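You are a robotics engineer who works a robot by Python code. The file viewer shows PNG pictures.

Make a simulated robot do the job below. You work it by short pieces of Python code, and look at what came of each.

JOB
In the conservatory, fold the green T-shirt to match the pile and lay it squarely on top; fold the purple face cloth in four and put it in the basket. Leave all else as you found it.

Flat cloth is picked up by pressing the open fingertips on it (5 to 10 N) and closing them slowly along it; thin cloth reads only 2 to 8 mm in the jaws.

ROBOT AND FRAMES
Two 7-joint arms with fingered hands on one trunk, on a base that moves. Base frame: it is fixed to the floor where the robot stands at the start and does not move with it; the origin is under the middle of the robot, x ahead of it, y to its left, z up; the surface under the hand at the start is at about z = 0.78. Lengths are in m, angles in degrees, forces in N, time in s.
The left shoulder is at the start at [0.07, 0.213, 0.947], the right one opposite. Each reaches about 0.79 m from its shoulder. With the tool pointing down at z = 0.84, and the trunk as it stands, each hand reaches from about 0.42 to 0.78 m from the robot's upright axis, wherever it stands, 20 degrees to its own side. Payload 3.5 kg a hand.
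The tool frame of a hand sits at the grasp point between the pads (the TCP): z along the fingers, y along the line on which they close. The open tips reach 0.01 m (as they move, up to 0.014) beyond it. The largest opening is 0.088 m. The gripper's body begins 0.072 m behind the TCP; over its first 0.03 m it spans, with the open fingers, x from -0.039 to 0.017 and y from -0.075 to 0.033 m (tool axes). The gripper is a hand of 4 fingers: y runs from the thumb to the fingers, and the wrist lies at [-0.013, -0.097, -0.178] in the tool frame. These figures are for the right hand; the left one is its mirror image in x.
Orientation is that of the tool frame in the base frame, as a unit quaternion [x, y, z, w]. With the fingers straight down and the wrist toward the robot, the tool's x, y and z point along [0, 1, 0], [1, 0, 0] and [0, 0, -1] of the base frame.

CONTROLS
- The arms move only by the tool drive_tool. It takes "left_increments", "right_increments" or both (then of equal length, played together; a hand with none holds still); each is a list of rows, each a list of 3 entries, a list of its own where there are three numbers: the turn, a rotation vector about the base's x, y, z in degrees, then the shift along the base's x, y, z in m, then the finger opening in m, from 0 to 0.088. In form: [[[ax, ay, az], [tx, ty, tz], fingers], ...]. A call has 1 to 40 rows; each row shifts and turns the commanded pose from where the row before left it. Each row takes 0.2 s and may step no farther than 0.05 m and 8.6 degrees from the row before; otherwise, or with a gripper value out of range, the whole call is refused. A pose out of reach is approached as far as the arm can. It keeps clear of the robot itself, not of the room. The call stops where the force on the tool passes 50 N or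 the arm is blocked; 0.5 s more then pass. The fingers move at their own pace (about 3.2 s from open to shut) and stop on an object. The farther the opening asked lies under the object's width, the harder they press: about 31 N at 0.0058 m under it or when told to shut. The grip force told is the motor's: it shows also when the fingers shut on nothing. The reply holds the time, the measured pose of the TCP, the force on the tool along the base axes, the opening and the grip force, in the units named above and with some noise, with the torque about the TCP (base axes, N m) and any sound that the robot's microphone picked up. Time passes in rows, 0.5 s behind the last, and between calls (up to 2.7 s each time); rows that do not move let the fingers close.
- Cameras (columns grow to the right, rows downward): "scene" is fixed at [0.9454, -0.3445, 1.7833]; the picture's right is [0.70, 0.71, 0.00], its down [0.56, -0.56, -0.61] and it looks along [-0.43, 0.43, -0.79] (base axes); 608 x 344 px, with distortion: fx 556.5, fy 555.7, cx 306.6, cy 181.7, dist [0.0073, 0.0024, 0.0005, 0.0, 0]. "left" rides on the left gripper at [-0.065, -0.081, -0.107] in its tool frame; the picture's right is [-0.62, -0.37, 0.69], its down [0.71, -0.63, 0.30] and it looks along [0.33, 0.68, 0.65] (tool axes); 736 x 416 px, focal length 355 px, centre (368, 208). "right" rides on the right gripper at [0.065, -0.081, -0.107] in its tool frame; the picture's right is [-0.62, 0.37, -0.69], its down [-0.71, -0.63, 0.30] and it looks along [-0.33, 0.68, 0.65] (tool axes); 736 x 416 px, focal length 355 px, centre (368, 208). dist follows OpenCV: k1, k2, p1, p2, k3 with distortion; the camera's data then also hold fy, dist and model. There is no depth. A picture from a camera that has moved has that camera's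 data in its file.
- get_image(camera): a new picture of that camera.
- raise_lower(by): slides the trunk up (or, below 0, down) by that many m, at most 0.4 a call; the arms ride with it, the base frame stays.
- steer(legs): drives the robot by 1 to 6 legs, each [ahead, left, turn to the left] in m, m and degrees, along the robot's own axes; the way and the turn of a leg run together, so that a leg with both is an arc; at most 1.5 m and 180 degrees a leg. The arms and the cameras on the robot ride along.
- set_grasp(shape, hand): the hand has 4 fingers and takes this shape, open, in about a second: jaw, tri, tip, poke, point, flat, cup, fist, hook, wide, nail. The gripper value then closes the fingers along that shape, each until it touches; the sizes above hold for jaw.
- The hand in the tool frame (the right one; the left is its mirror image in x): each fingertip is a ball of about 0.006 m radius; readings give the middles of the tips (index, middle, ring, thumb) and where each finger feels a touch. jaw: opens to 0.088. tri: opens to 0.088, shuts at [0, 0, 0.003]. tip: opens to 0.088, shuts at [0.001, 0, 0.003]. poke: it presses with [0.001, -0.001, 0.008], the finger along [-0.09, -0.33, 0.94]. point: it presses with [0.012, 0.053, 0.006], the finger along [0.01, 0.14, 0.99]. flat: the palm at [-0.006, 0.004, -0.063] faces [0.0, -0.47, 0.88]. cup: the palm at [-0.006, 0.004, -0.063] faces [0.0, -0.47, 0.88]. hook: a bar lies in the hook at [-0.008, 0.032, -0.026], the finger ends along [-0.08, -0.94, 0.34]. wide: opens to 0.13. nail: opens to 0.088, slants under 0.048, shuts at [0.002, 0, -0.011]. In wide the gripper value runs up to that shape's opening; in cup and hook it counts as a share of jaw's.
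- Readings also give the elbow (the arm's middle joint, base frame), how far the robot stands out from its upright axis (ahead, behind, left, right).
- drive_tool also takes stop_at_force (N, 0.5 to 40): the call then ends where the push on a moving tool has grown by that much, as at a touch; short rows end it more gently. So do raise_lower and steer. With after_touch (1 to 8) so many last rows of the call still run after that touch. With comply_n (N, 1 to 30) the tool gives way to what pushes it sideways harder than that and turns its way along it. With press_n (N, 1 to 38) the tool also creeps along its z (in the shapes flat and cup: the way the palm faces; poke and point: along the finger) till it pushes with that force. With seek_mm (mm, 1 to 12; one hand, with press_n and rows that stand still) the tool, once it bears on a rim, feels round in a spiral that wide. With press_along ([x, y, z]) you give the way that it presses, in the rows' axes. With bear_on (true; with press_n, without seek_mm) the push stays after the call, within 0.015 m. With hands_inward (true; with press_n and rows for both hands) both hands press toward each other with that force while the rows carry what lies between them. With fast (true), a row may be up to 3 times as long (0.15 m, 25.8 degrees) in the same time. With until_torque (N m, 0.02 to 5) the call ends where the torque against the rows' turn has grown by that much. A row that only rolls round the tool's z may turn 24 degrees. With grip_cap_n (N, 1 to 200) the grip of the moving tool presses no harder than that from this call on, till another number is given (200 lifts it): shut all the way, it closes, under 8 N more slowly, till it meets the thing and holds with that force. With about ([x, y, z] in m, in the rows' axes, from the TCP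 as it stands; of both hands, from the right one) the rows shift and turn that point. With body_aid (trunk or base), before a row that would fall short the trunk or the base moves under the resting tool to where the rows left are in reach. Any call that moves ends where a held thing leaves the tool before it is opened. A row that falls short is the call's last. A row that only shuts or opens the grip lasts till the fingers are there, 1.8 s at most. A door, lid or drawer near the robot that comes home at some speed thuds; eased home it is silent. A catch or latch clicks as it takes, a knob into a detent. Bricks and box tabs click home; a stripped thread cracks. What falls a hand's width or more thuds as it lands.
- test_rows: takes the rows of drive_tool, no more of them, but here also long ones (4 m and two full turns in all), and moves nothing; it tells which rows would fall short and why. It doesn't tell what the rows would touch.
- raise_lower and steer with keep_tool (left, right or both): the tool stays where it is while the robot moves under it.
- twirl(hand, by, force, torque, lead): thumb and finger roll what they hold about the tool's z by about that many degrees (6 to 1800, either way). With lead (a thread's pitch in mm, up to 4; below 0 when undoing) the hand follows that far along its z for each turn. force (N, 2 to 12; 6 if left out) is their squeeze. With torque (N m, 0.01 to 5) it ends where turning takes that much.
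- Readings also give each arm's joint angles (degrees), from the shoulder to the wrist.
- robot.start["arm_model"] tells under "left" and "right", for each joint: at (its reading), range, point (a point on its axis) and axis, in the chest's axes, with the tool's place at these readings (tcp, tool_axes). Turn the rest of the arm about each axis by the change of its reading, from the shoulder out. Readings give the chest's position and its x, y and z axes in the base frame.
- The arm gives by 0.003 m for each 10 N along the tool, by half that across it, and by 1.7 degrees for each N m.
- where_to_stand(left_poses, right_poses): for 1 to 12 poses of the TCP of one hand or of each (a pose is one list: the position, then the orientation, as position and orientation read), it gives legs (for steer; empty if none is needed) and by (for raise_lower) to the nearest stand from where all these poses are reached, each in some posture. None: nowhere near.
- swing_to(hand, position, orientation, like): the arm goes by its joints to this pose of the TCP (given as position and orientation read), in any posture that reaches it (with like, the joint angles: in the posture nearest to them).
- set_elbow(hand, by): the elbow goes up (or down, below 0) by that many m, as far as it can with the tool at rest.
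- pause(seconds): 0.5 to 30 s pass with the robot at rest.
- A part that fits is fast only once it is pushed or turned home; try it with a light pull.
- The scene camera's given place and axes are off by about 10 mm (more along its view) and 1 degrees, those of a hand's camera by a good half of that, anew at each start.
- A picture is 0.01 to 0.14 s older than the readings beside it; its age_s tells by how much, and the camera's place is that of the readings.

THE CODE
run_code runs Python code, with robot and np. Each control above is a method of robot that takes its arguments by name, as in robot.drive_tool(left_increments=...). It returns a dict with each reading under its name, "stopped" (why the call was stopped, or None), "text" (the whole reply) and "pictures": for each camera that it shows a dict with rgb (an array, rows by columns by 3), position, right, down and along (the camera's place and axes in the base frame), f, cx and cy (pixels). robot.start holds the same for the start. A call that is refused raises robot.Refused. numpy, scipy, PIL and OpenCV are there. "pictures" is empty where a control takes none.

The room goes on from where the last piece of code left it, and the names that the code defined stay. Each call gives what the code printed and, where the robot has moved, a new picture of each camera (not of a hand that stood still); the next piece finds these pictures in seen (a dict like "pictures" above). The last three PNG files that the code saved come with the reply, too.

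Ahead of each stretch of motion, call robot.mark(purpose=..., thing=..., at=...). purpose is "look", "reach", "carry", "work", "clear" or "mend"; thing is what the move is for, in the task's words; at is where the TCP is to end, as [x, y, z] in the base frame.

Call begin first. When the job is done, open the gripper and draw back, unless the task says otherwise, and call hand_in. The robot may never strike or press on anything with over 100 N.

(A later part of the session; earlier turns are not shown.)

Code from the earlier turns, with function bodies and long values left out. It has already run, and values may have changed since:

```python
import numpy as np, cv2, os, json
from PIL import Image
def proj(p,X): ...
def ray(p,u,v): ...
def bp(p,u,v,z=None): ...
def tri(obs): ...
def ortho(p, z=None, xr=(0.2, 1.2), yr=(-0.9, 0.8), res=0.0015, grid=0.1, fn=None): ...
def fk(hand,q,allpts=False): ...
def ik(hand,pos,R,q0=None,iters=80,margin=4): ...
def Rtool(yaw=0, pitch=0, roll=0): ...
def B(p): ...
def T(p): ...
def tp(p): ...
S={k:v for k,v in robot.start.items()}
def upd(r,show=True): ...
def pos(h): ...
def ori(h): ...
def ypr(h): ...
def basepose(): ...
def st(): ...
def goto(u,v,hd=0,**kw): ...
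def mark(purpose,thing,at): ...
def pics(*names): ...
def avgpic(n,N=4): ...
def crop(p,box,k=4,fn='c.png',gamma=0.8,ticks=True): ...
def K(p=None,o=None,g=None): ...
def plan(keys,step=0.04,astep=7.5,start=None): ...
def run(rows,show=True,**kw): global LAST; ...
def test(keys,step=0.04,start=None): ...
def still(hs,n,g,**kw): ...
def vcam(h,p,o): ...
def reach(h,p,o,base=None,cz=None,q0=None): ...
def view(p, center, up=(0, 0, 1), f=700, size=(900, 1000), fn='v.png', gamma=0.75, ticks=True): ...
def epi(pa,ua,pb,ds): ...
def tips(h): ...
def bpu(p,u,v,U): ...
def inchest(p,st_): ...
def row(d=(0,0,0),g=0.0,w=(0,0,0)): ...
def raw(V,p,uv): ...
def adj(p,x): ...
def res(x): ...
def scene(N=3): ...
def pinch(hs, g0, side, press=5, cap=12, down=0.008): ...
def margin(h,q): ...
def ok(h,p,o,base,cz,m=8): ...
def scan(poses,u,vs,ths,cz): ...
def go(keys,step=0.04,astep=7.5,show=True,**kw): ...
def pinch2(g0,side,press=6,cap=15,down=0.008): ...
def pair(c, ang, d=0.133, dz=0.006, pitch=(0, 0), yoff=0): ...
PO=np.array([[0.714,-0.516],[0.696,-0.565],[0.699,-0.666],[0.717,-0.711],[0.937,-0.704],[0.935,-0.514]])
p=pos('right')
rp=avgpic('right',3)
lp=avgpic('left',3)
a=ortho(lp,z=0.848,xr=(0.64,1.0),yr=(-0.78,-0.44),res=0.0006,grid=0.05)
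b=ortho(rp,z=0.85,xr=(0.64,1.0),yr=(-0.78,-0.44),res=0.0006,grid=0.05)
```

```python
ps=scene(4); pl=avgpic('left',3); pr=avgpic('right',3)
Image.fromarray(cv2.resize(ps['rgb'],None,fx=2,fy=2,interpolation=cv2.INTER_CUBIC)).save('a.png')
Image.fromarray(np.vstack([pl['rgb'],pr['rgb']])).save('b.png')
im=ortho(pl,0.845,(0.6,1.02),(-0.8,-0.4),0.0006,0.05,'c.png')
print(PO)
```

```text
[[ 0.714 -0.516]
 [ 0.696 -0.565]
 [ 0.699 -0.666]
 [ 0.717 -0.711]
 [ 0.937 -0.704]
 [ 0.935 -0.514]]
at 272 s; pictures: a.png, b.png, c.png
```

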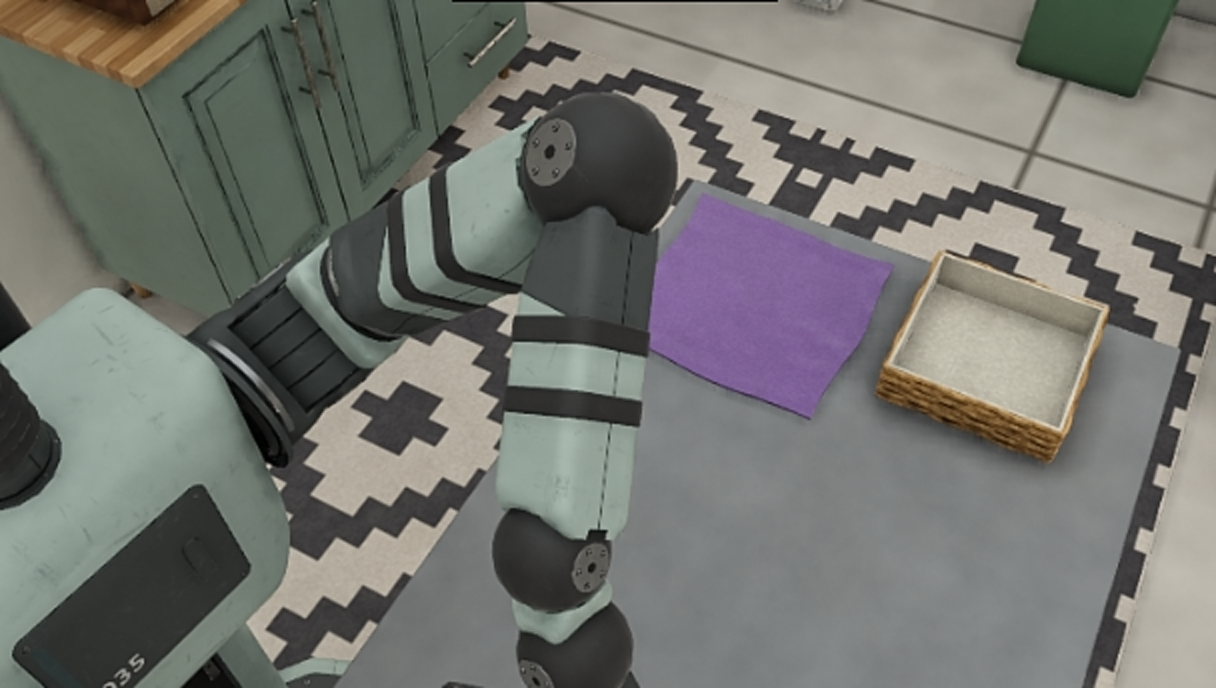

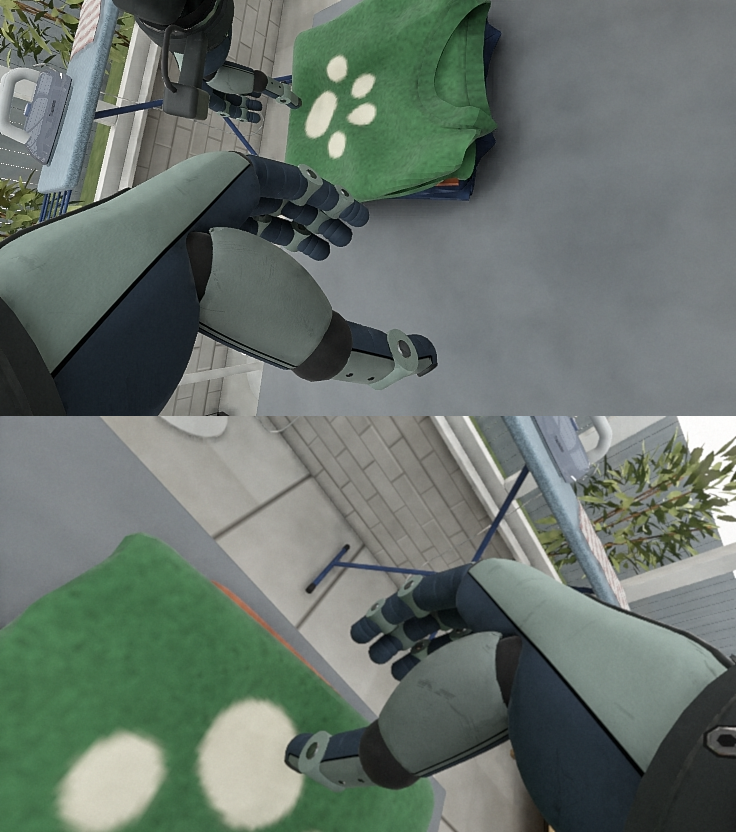

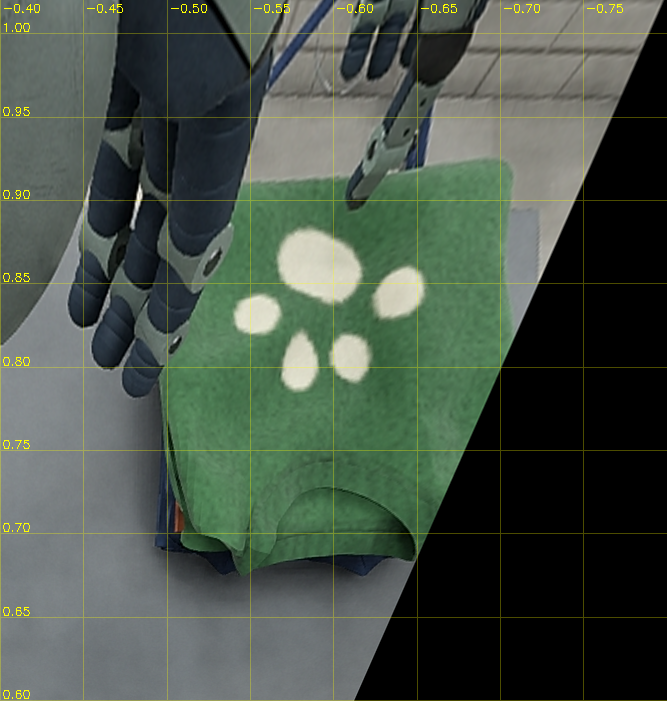

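```python
mark('reach','green T-shirt',(0.897,-0.592,0.842))
go([{'right':K((0.897,-0.592,0.842),[0,2,0],0.05),'n':4}])
print(tips('right'))
pl=avgpic('left',2); pr=avgpic('right',2)
Image.fromarray(np.vstack([pl['rgb'],pr['rgb']])).save('b.png')
```

```text
t 273.7 stopped None base [ 0.242 -0.452 -8.9  ] chest z 1.152
  left [ 0.6807 -0.4362  0.9605] ypr [-44.9 -10.2  -0.1] F [-0.4  0.2 -0.7] gap 0.0612 grip 0.1 q [138, 24, 43, 124, 33, -1, -33]
  right [ 0.8959 -0.5918  0.842 ] ypr [-0.2  2.   0. ] F [-0.1  0.4  1.6] gap 0.0505 grip 0.1 q [104, -7, 26, 60, 21, -3, -14]
[[ 0.92702451 -0.58648112  0.84007093]
 [ 0.92827217 -0.60058474  0.84050831]
 [ 0.92746705 -0.61428363  0.84247614]
 [ 0.86365069 -0.59191006  0.83778714]]
at 274 s; pictures: scene, right, b.png
```

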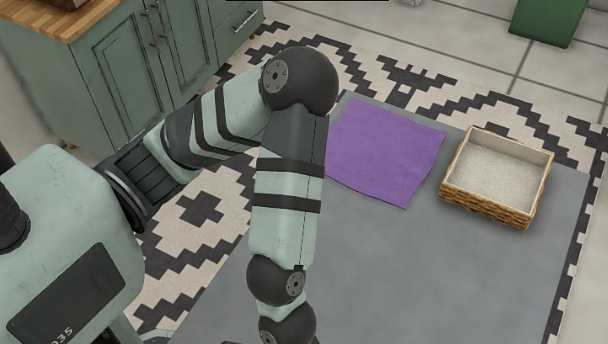

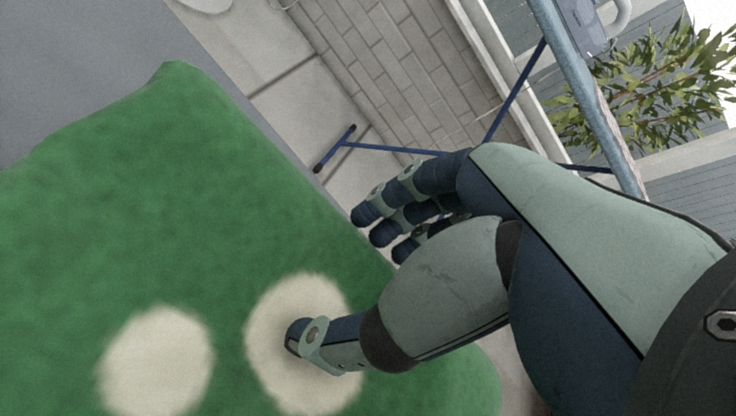

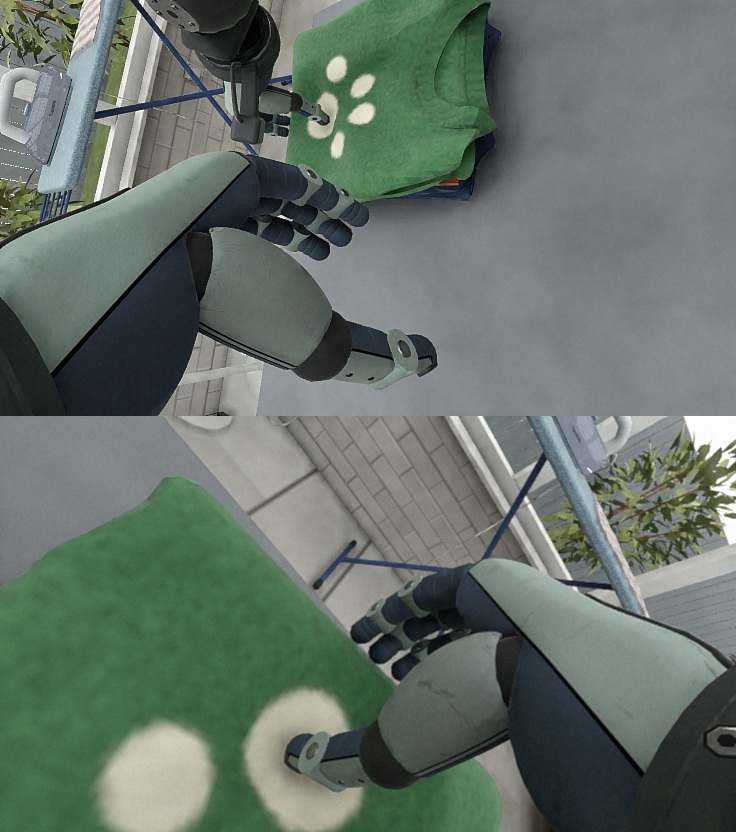

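```python
rows=[row(g=g) for g in np.linspace(0.045,0.015,7)]+[row(g=0.0)]*4
run({'right_increments':rows},grip_cap_n=12)
print(S['right_fingertips'])
pl=avgpic('left',2); pr=avgpic('right',2)
Image.fromarray(np.vstack([pl['rgb'],pr['rgb']])).save('b.png')
```

```text
t 276.5 stopped None base [ 0.242 -0.452 -8.9  ] chest z 1.152
  left [ 0.6808 -0.4362  0.9604] ypr [-44.9 -10.2  -0.1] F [-0.4  0.3 -0.7] gap 0.0612 grip 0.0 q [138, 24, 43, 124, 33, -1, -33]
  right [ 0.8962 -0.592   0.8424] ypr [-0.2  2.1  0.1] F [0.2 0.4 1.6] gap 0.0091 grip 12.1 q [104, -7, 26, 60, 21, -3, -14]
[[0.0039, 0.0084, 0.003], [-0.0092, 0.0102, 0.0027], [-0.0235, 0.0061, 0.0001], [0.0015, -0.0047, 0.0]]
at 277 s; pictures: scene, right, b.png
```

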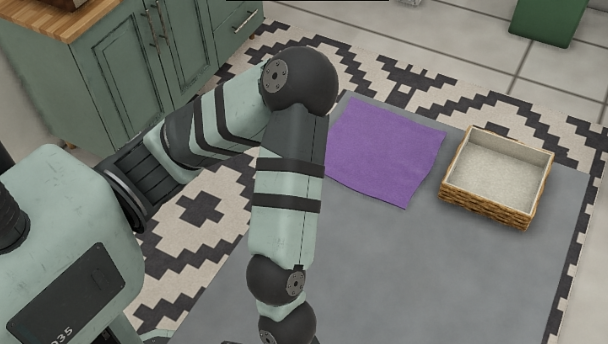

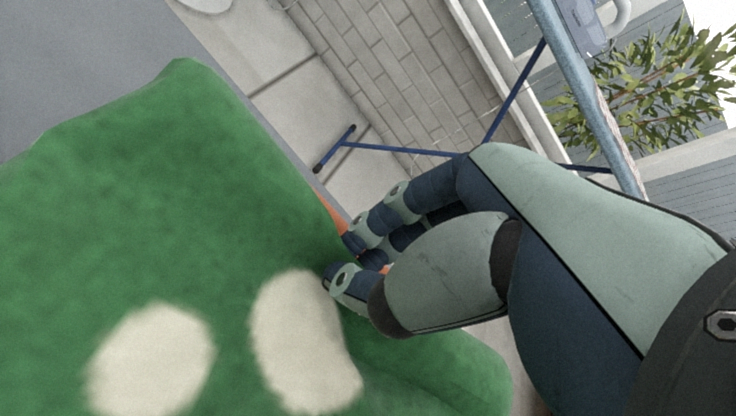

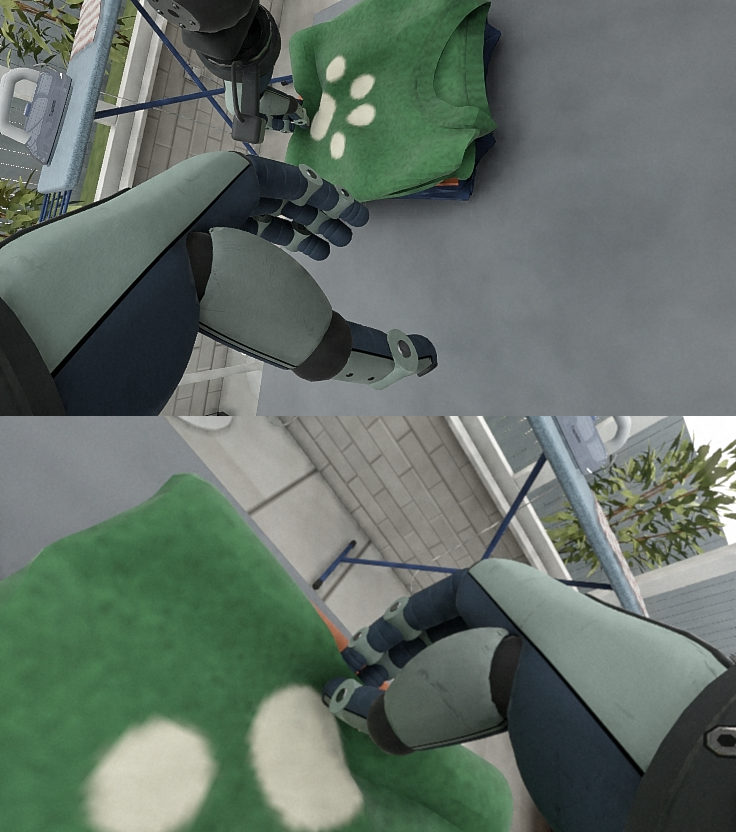

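```python
mark('carry','green T-shirt',(0.924,-0.604,0.856))
go([{'right':K((0.900,-0.594,0.858),[0,3,0],0.0),'n':3},{'right':K((0.924,-0.604,0.858),[0,4,0],0.0),'n':5}])
pl=avgpic('left',3); pr=avgpic('right',2)
Image.fromarray(np.vstack([pl['rgb'],pr['rgb']])).save('b.png')
im=ortho(pl,0.845,(0.6,1.02),(-0.8,-0.4),0.0006,0.05,'c.png')
```

```text
t 278.7 stopped None base [ 0.242 -0.452 -8.9  ] chest z 1.1519
  left [ 0.6809 -0.4364  0.9604] ypr [-44.9 -10.2  -0.1] F [-0.2  0.4 -0.6] gap 0.0612 grip 0.0 q [138, 24, 43, 124, 33, -1, -33]
  right [ 0.924  -0.6044  0.8576] ypr [0.  3.9 0.1] F [-0.6  0.3  0.1] gap 0.005 grip 11.8 q [102, -7, 25, 51, 20, -7, -16]
at 279 s; pictures: scene, right, b.png, c.png
```

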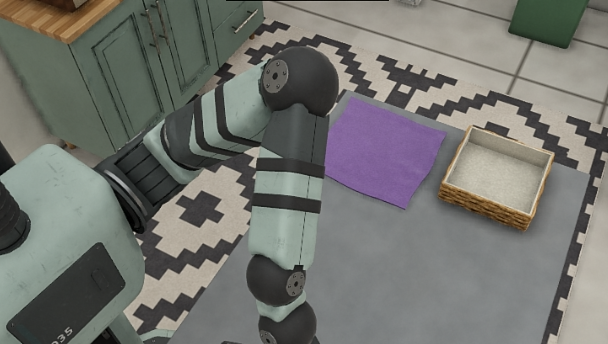

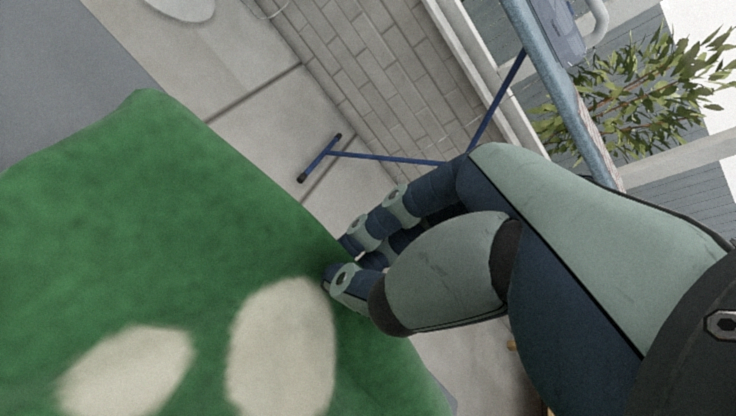

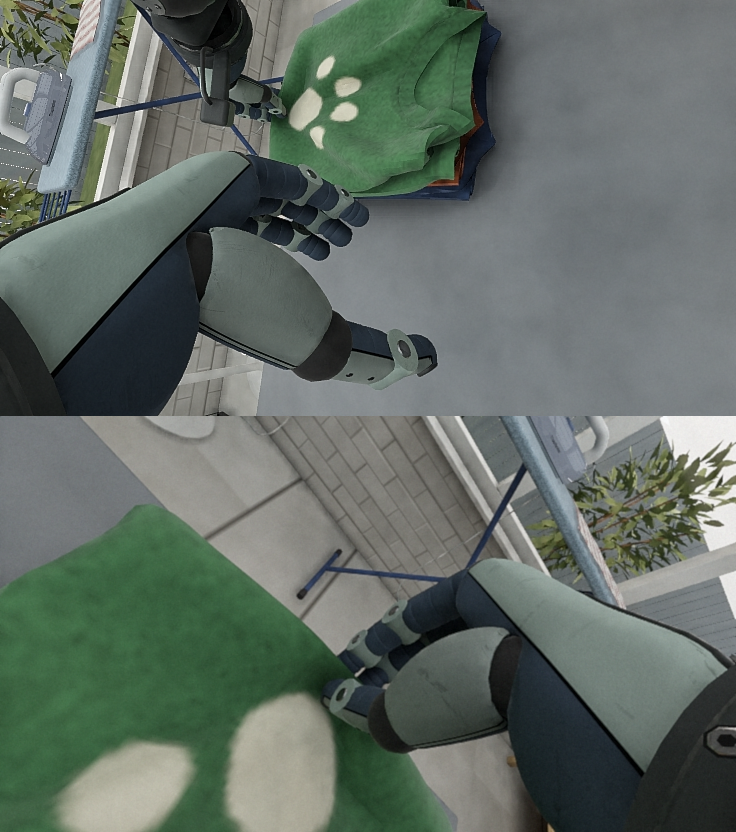

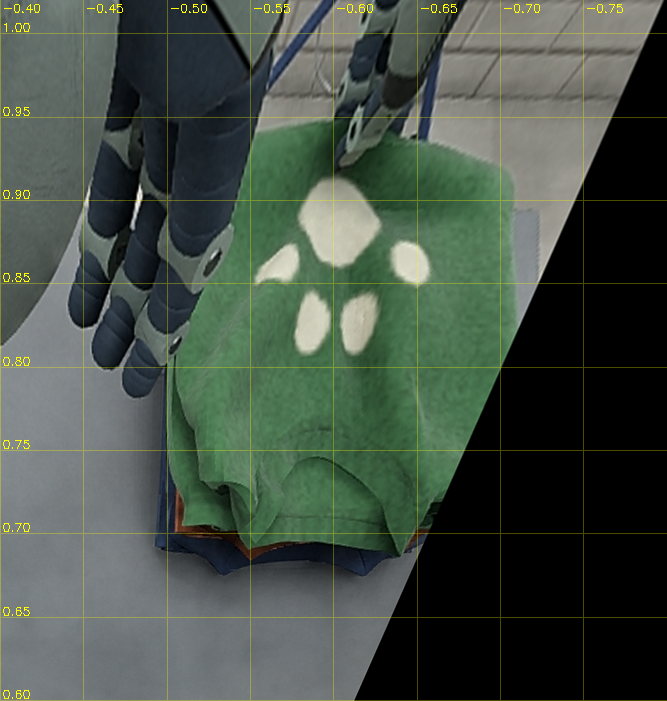

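```python
crop(pl,(240,0,520,220),4,'a.png')
print(pl['position'])
```

```text
[ 0.59103143 -0.43945167  1.0799    ]
at 279 s; pictures: a.png
```

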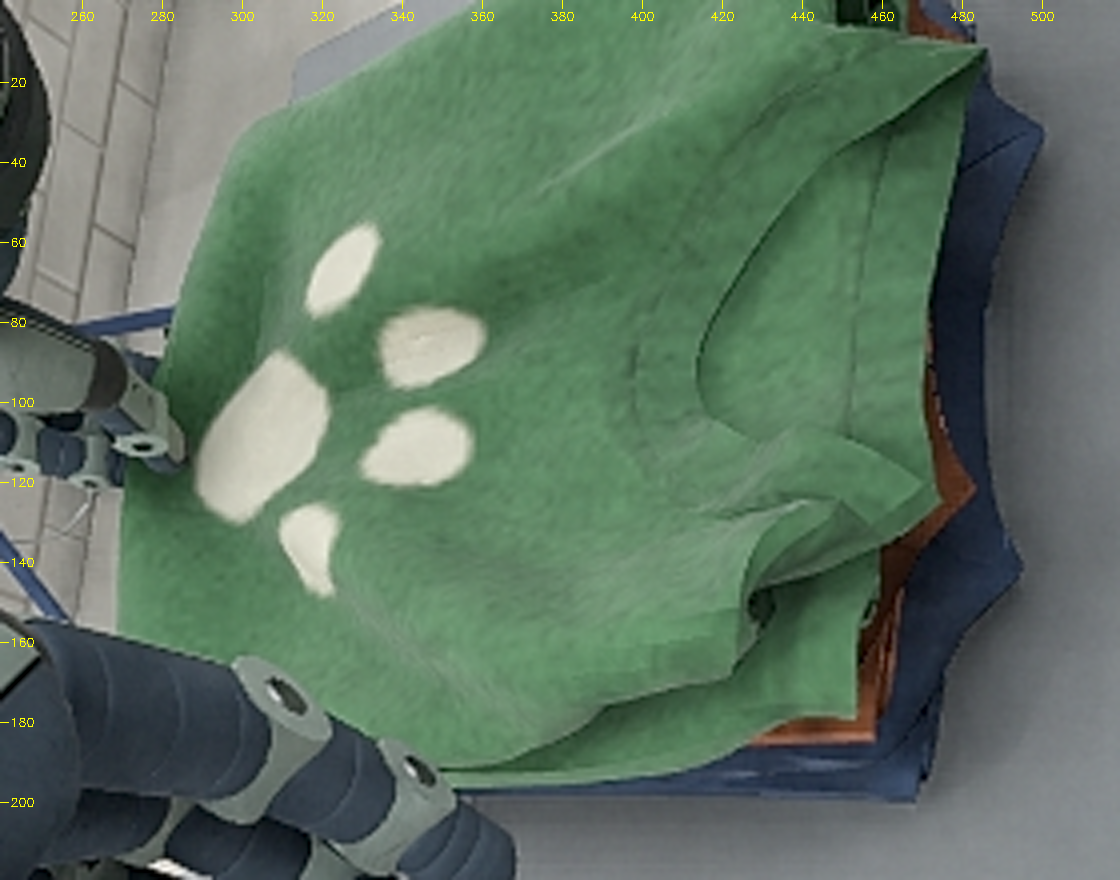

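```python
mark('clear','green T-shirt',(0.915,-0.604,0.90))
go([{'right':K((0.924,-0.604,0.846),[0,4,0],0.0),'n':2},{'right':K((0.926,-0.604,0.848),[0,4,0],0.03),'n':6},{'right':K((0.915,-0.604,0.90),[0,4,0],0.035),'n':4}])
pl=avgpic('left',3); pr=avgpic('right',2)
crop(pl,(240,0,520,220),4,'a.png')
im=ortho(pl,0.845,(0.6,1.02),(-0.8,-0.4),0.0006,0.05,'c.png')
```

```text
t 282.2 stopped None base [ 0.242 -0.452 -8.9  ] chest z 1.1519
  left [ 0.6807 -0.4363  0.9605] ypr [-44.9 -10.2  -0.1] F [-0.4  0.2 -0.4] gap 0.0612 grip 0.0 q [138, 24, 43, 124, 33, -1, -33]
  right [ 0.9149 -0.6036  0.9002] ypr [0.  4.  0.1] F [-0.3  0.3  0.2] gap 0.0356 grip 0.1 q [110, -6, 27, 60, 21, -7, -14]
at 282 s; pictures: scene, right, a.png, c.png
```

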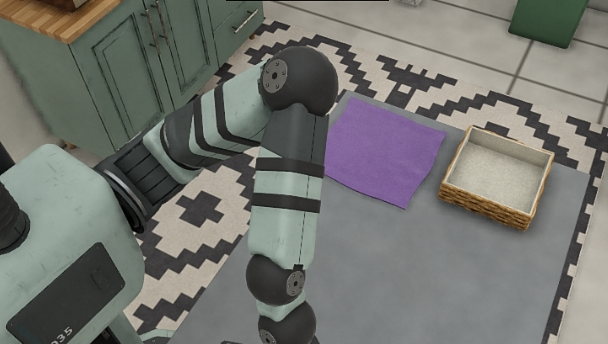

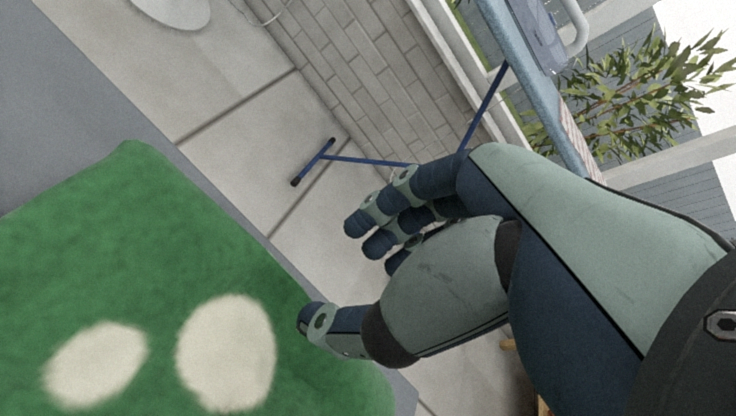

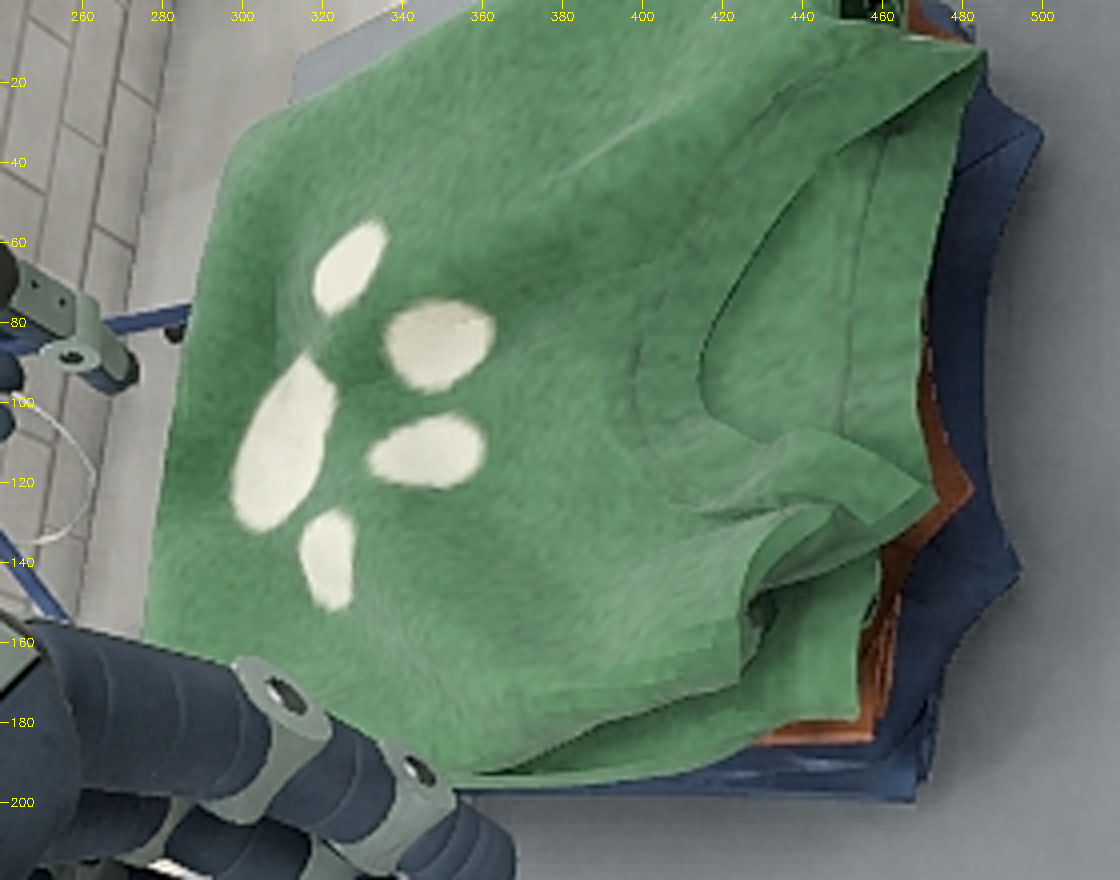

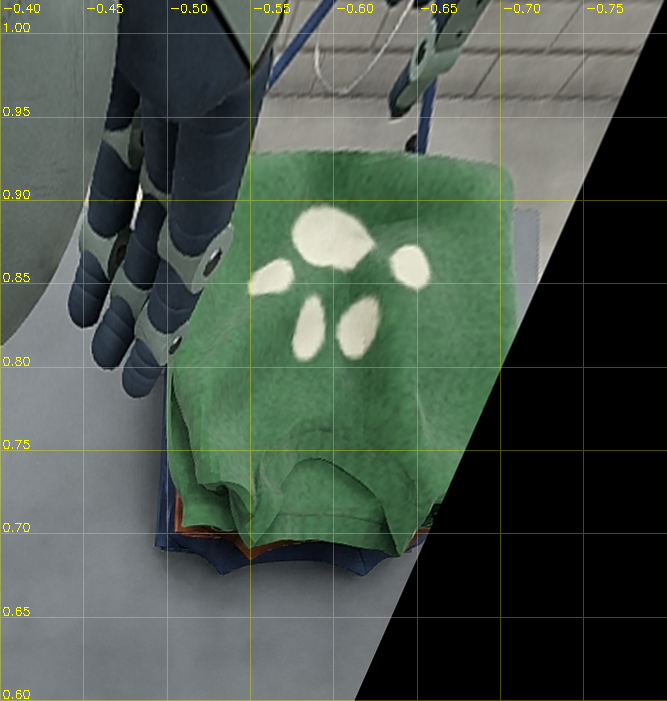

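```python
mark('clear','green T-shirt',(0.66,-0.75,0.96))
go([{'right':K((0.85,-0.66,0.95),[10,-2,0],0.05)},{'right':K((0.66,-0.75,0.96),[42,-10,0],0.05)}])
pr=avgpic('right',3)
Image.fromarray(cv2.resize(pr['rgb'],None,fx=2,fy=2,interpolation=cv2.INTER_CUBIC)).save('a.png')
i1=ortho(pr,0.845,(0.64,0.98),(-0.77,-0.45),0.0006,0.05)
i2=ortho(pl,0.845,(0.64,0.98),(-0.77,-0.45),0.0006,0.05)
Image.fromarray(np.hstack([i2,i1])).save('c.png')
```

```text
t 284.5 stopped None base [ 0.242 -0.452 -8.9  ] chest z 1.1513
  left [ 0.68   -0.4379  0.9604] ypr [-44.9 -10.2   0. ] F [-0.4  0.1 -1. ] gap 0.0612 grip 0.0 q [137, 24, 43, 123, 33, -1, -33]
  right [ 0.6592 -0.7518  0.9599] ypr [42.1 -9.8 -0.3] F [-0.4  0.4  0. ] gap 0.0482 grip 0.0 q [149, 30, 6, 115, 5, -20, -67]
at 284 s; pictures: scene, right, a.png, c.png
```

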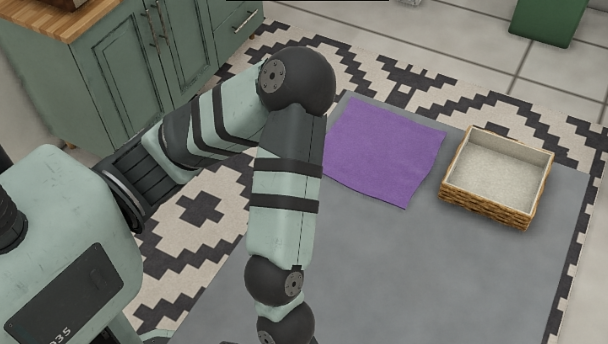

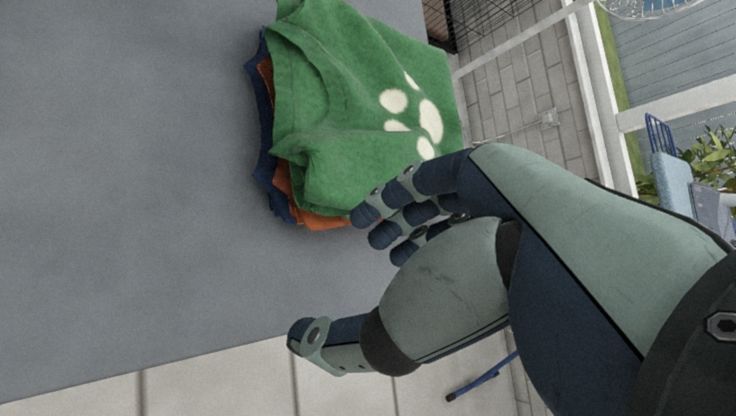

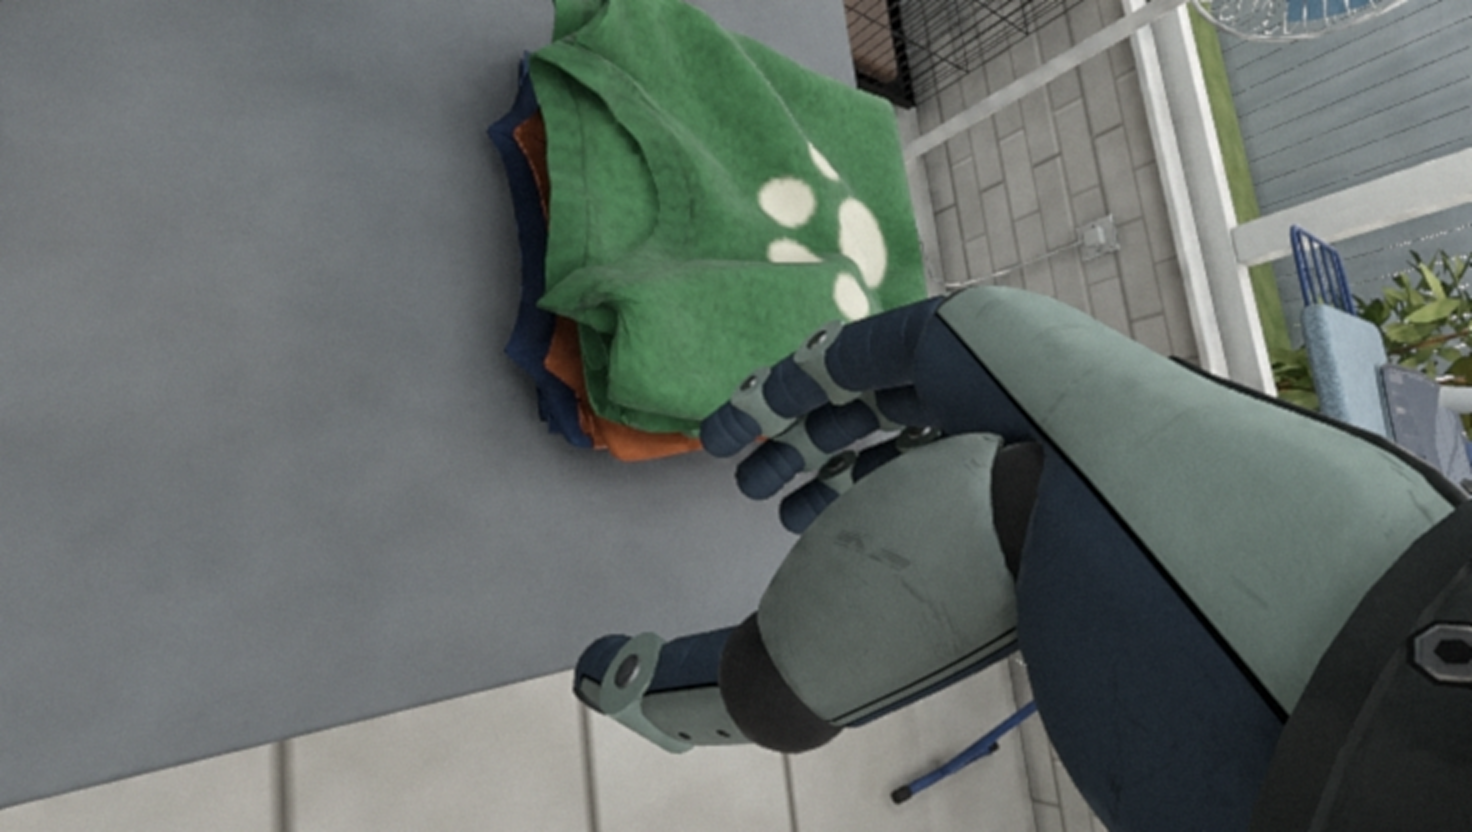

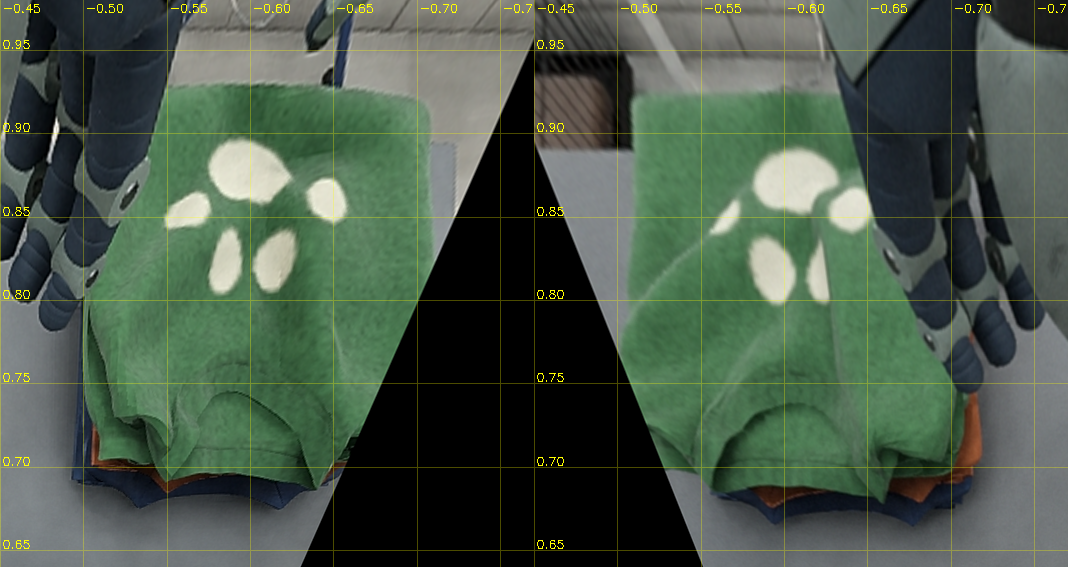

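```python
pl=avgpic('left',6); pr=avgpic('right',6)
xr=(0.66,0.95);yr=(-0.73,-0.47);res=0.001
def gray(p,z,du=0):
    im=ortho(p,z,(xr[0]+du,xr[1]+du-1e-9),yr,res,0).astype(np.float32)
    g=np.log(im.mean(2)+5)
    return g-cv2.GaussianBlur(g,(0,0),5)
zs=np.arange(0.81,0.89,0.002)
best=None
for du in (-0.008,-0.006,-0.004,-0.002):
    C=[]
    for z in zs:
        a=gray(pl,z);b=gray(pr,z,du)
        n=min(a.shape[0],b.shape[0]);a=a[:n];b=b[:n]
        f=lambda x:cv2.GaussianBlur(x,(0,0),7)
        C.append(f(a*b)/np.sqrt(f(a*a)*f(b*b)+1e-10))
    C=np.array(C); sc=C.max(0)[40:250,60:190].mean(); print(du,sc)
    if best is None or sc>best[0]: best=(sc,du,C)
C=best[2]; Z=zs[C.argmax(0)]; M=C.max(0)
np.set_printoptions(linewidth=200)
print('      ',np.round(np.arange(-0.50,-0.711,-0.015),3))
for u in np.arange(0.92,0.69,-0.015):
    r=int((xr[1]-u)/res)
    print(round(u,3),' '.join(('%4d'%round((Z[r,int((yr[1]-v)/res)]-0.8)*1000) if M[r,int((yr[1]-v)/res)]>0.35 else '   .') for v in np.arange(-0.50,-0.711,-0.015)))
crop(pr,(230,0,480,240),4,'a.png')
```

```text
-0.008 0.42310148
-0.006 0.46765167
-0.004 0.43657053
-0.002 0.3904407
       [-0.5   -0.515 -0.53  -0.545 -0.56  -0.575 -0.59  -0.605 -0.62  -0.635 -0.65  -0.665 -0.68  -0.695 -0.71 ]
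0.92   44   44    .    .    .   52   54   30   30   20    .    .    .    .   34
0.905    .    .    .    .    .   40   38   32   32   22    .    .    .    .    .
0.89    .    .    .   74   72   40   40   36   36    .    .    .    .   12    .
0.875    .    .    .   72   42   40   40   42    .    .   46    .    .    .   40
0.86    .    .    .   40   40   44   42   42   44   48   48   48    .    .    .
0.845   30   32   30    .    .   48   10   38   18   50   48    .    .   82    .
0.83    .    .    .    .   44   46   36   36   36   46   52    .    .   66    .
0.815    .    .    .   84   84   36   36   36   36    .    .    .    .   60   34
0.8    .    .    .    .   76   34   60   58   38    .   52    .    .    .   34
0.785    .   52    .    .    .    .   60   58    .    .   50    .    .   38    .
0.77   52   52    .    .   84    .   38   32    .    .    .    .    .    .    .
0.755   38   50   50    .    .    .   32   28   28   60    .    .   30   24    .
0.74   34   34    .    .    .    .   34   26   30   32    .    .    .    .    .
0.725   34   34   58    .    .    .   16   28   30    .    .    .    .    .    .
0.71    .    .    .    .    .   32   34   30   30   24    .    .   16    .    .
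0.695    .    .    .   56    .   32   44   32   30   28    .   40   18    .    .
at 284 s; pictures: a.png
```

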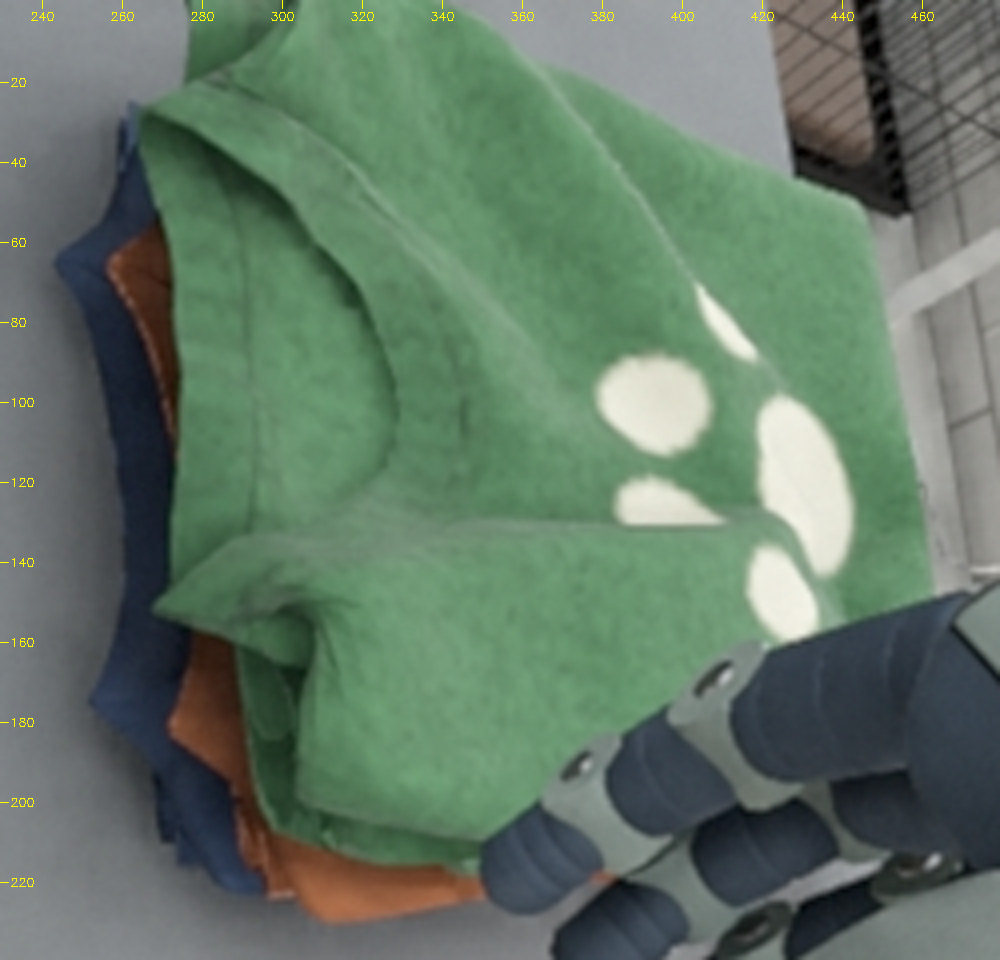

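```python
def tcp_for_tip(h,tip,yaw,pitch,g):
    y=g/2+0.006; p=np.radians(pitch); a=np.radians(yaw)
    fw=y*np.cos(p)+0.003*np.sin(p); up=y*np.sin(p)-0.003*np.cos(p)-0.006
    f=np.array([np.cos(a),np.sin(a),0]); l=np.array([-np.sin(a),np.cos(a),0])
    lat=0.009 if h=='left' else -0.009
    return np.array(tip,float)-fw*f-lat*l-np.array([0,0,up])+np.array([0,0,0.005 if h=='right' else 0])
o=[55,-15,0];g=0.07
a0=tcp_for_tip('right',(0.795,-0.608,0.885),55,-15,g)
a1=tcp_for_tip('right',(0.790,-0.612,0.836),55,-15,g)
a2=tcp_for_tip('right',(0.745,-0.700,0.836),55,-15,g)
a3=tcp_for_tip('right',(0.73,-0.73,0.86),55,-15,g)
keys=[{'right':K(a0,o,g)},{'right':K(a1,o,g),'n':4},{'right':K(a2,o,g),'n':9},{'right':K(a3,o,g),'n':2},{'right':K((0.66,-0.74,0.96),[42,-10,0],0.05)}]
print(a0,a1,a2,a3); print(test(keys))
```

```text
[ 0.76535767 -0.63464262  0.90950936] [ 0.76035767 -0.63864262  0.86050936] [ 0.71535767 -0.72664262  0.86050936] [ 0.70035767 -0.75664262  0.88450936]
23 rows: every row is in reach
right fingertips at the last pose, as now bent (base frame): [[0.862, -0.479, 0.952], [0.874, -0.487, 0.952], [0.887, -0.492, 0.953], [0.836, -0.534, 0.963]]
None
at 284 s; pictures: scene
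```

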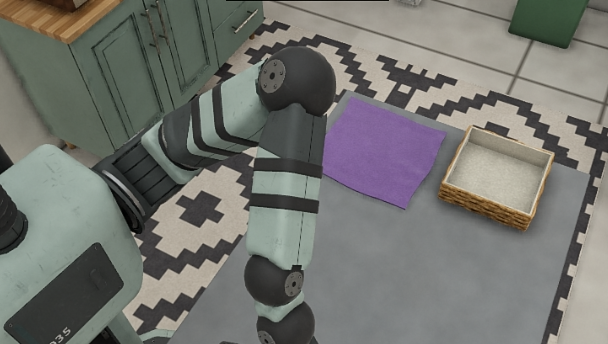

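```python
mark('work','green T-shirt',a2)
go(keys)
pl=avgpic('left',3); pr=avgpic('right',3)
crop(pr,(230,0,480,240),4,'a.png')
i1=ortho(pr,0.84,(0.64,0.98),(-0.77,-0.45),0.0006,0.05)
i2=ortho(pl,0.84,(0.64,0.98),(-0.77,-0.45),0.0006,0.05)
Image.fromarray(np.hstack([i2,i1])).save('c.png')
```

```text
t 289.6 stopped None base [ 0.242 -0.452 -8.9  ] chest z 1.1519
  left [ 0.6801 -0.4371  0.9606] ypr [-44.8 -10.2   0. ] F [-0.3  0.2 -0.7] gap 0.0612 grip 0.1 q [137, 24, 43, 123, 33, -1, -33]
  right [ 0.6604 -0.7395  0.9606] ypr [42.1 -9.8  0.1] F [-0.2  0.4  0.2] gap 0.0512 grip 0.1 q [149, 27, 6, 116, 2, -19, -64]
at 290 s; pictures: scene, right, a.png, c.png
```

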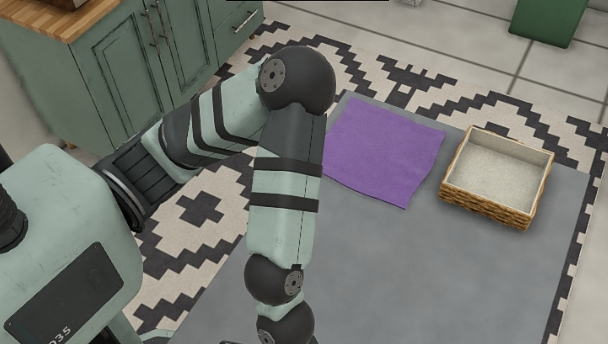

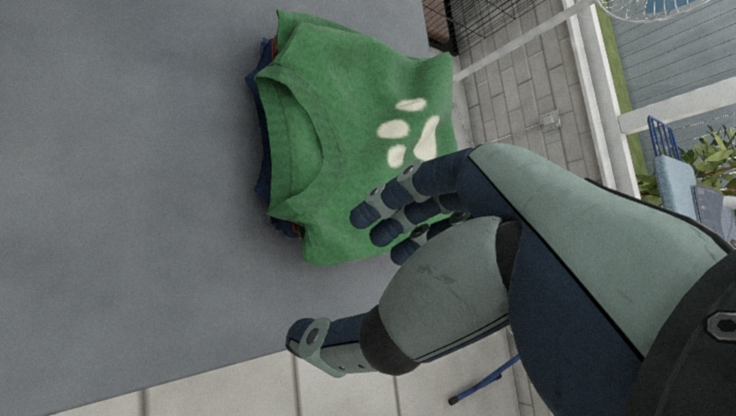

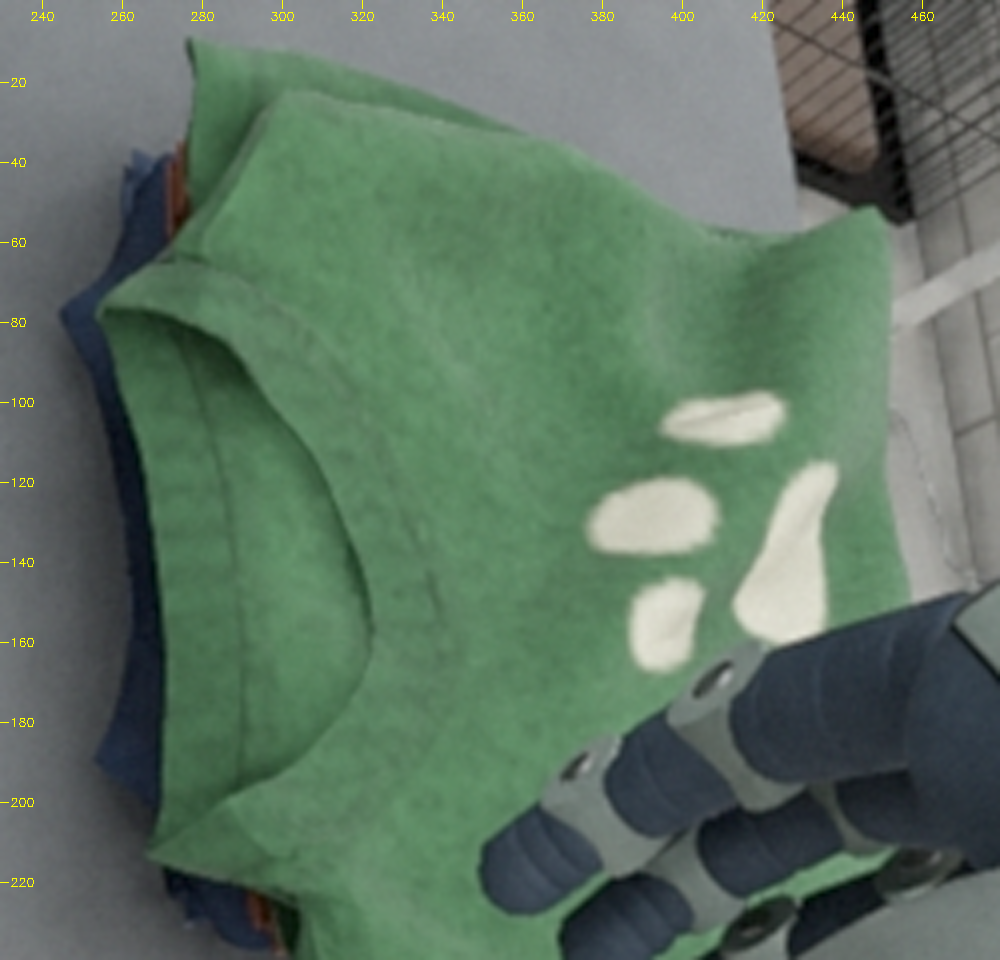

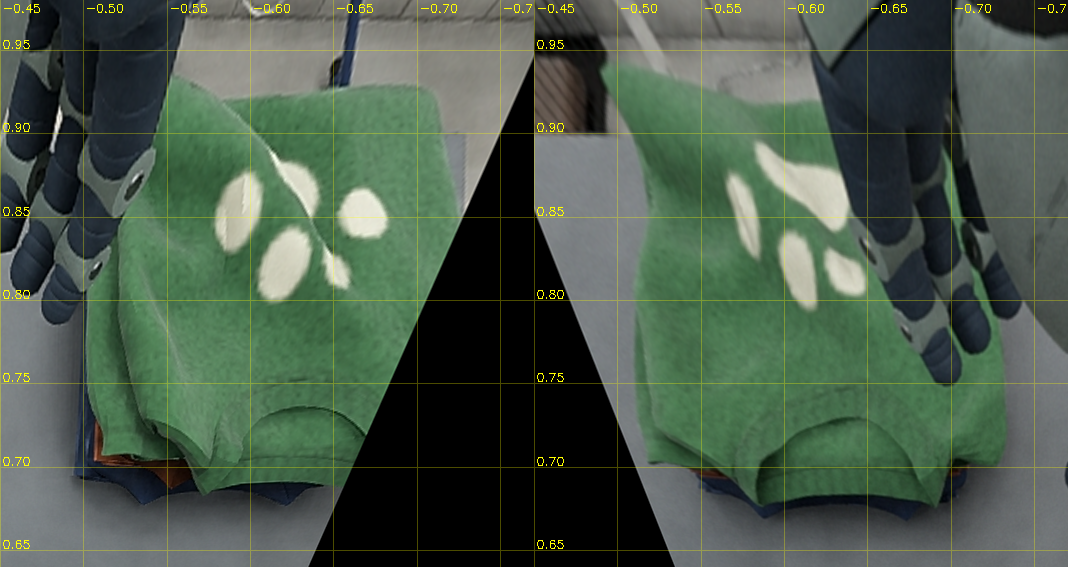

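```python
o=[-65,-15,0];g=0.07
b0=tcp_for_tip('left',(0.785,-0.607,0.885),-65,-15,g)
b1=tcp_for_tip('left',(0.780,-0.602,0.835),-65,-15,g)
b2=tcp_for_tip('left',(0.768,-0.557,0.835),-65,-15,g)
mark('work','green T-shirt',b2)
keys=[{'left':K(b0,o,g)},{'left':K(b1,o,g),'n':4},{'left':K(b2,o,g),'n':5}]
go(keys)
pl=avgpic('left',2); pr=avgpic('right',3)
crop(pr,(230,0,480,280),3,'a.png')
i1=ortho(pr,0.84,(0.64,0.98),(-0.77,-0.45),0.0006,0.05)
i2=ortho(pl,0.84,(0.64,0.98),(-0.77,-0.45),0.0006,0.05)
Image.fromarray(np.hstack([i2,i1])).save('c.png')
```

```text
t 293.2 stopped None base [ 0.242 -0.452 -8.9  ] chest z 1.1515
  left [ 0.7438 -0.5262  0.8538] ypr [-65.1 -15.3  -0.1] F [-0.5  0.1 -0.7] gap 0.0708 grip 0.1 q [114, 4, 40, 88, 22, -14, -55]
  right [ 0.6609 -0.74    0.9599] ypr [42.4 -9.9  0.1] F [-0.1  0.3  0.1] gap 0.0496 grip 0.0 q [149, 27, 6, 116, 2, -19, -64]
at 294 s; pictures: scene, left, a.png, c.png
```

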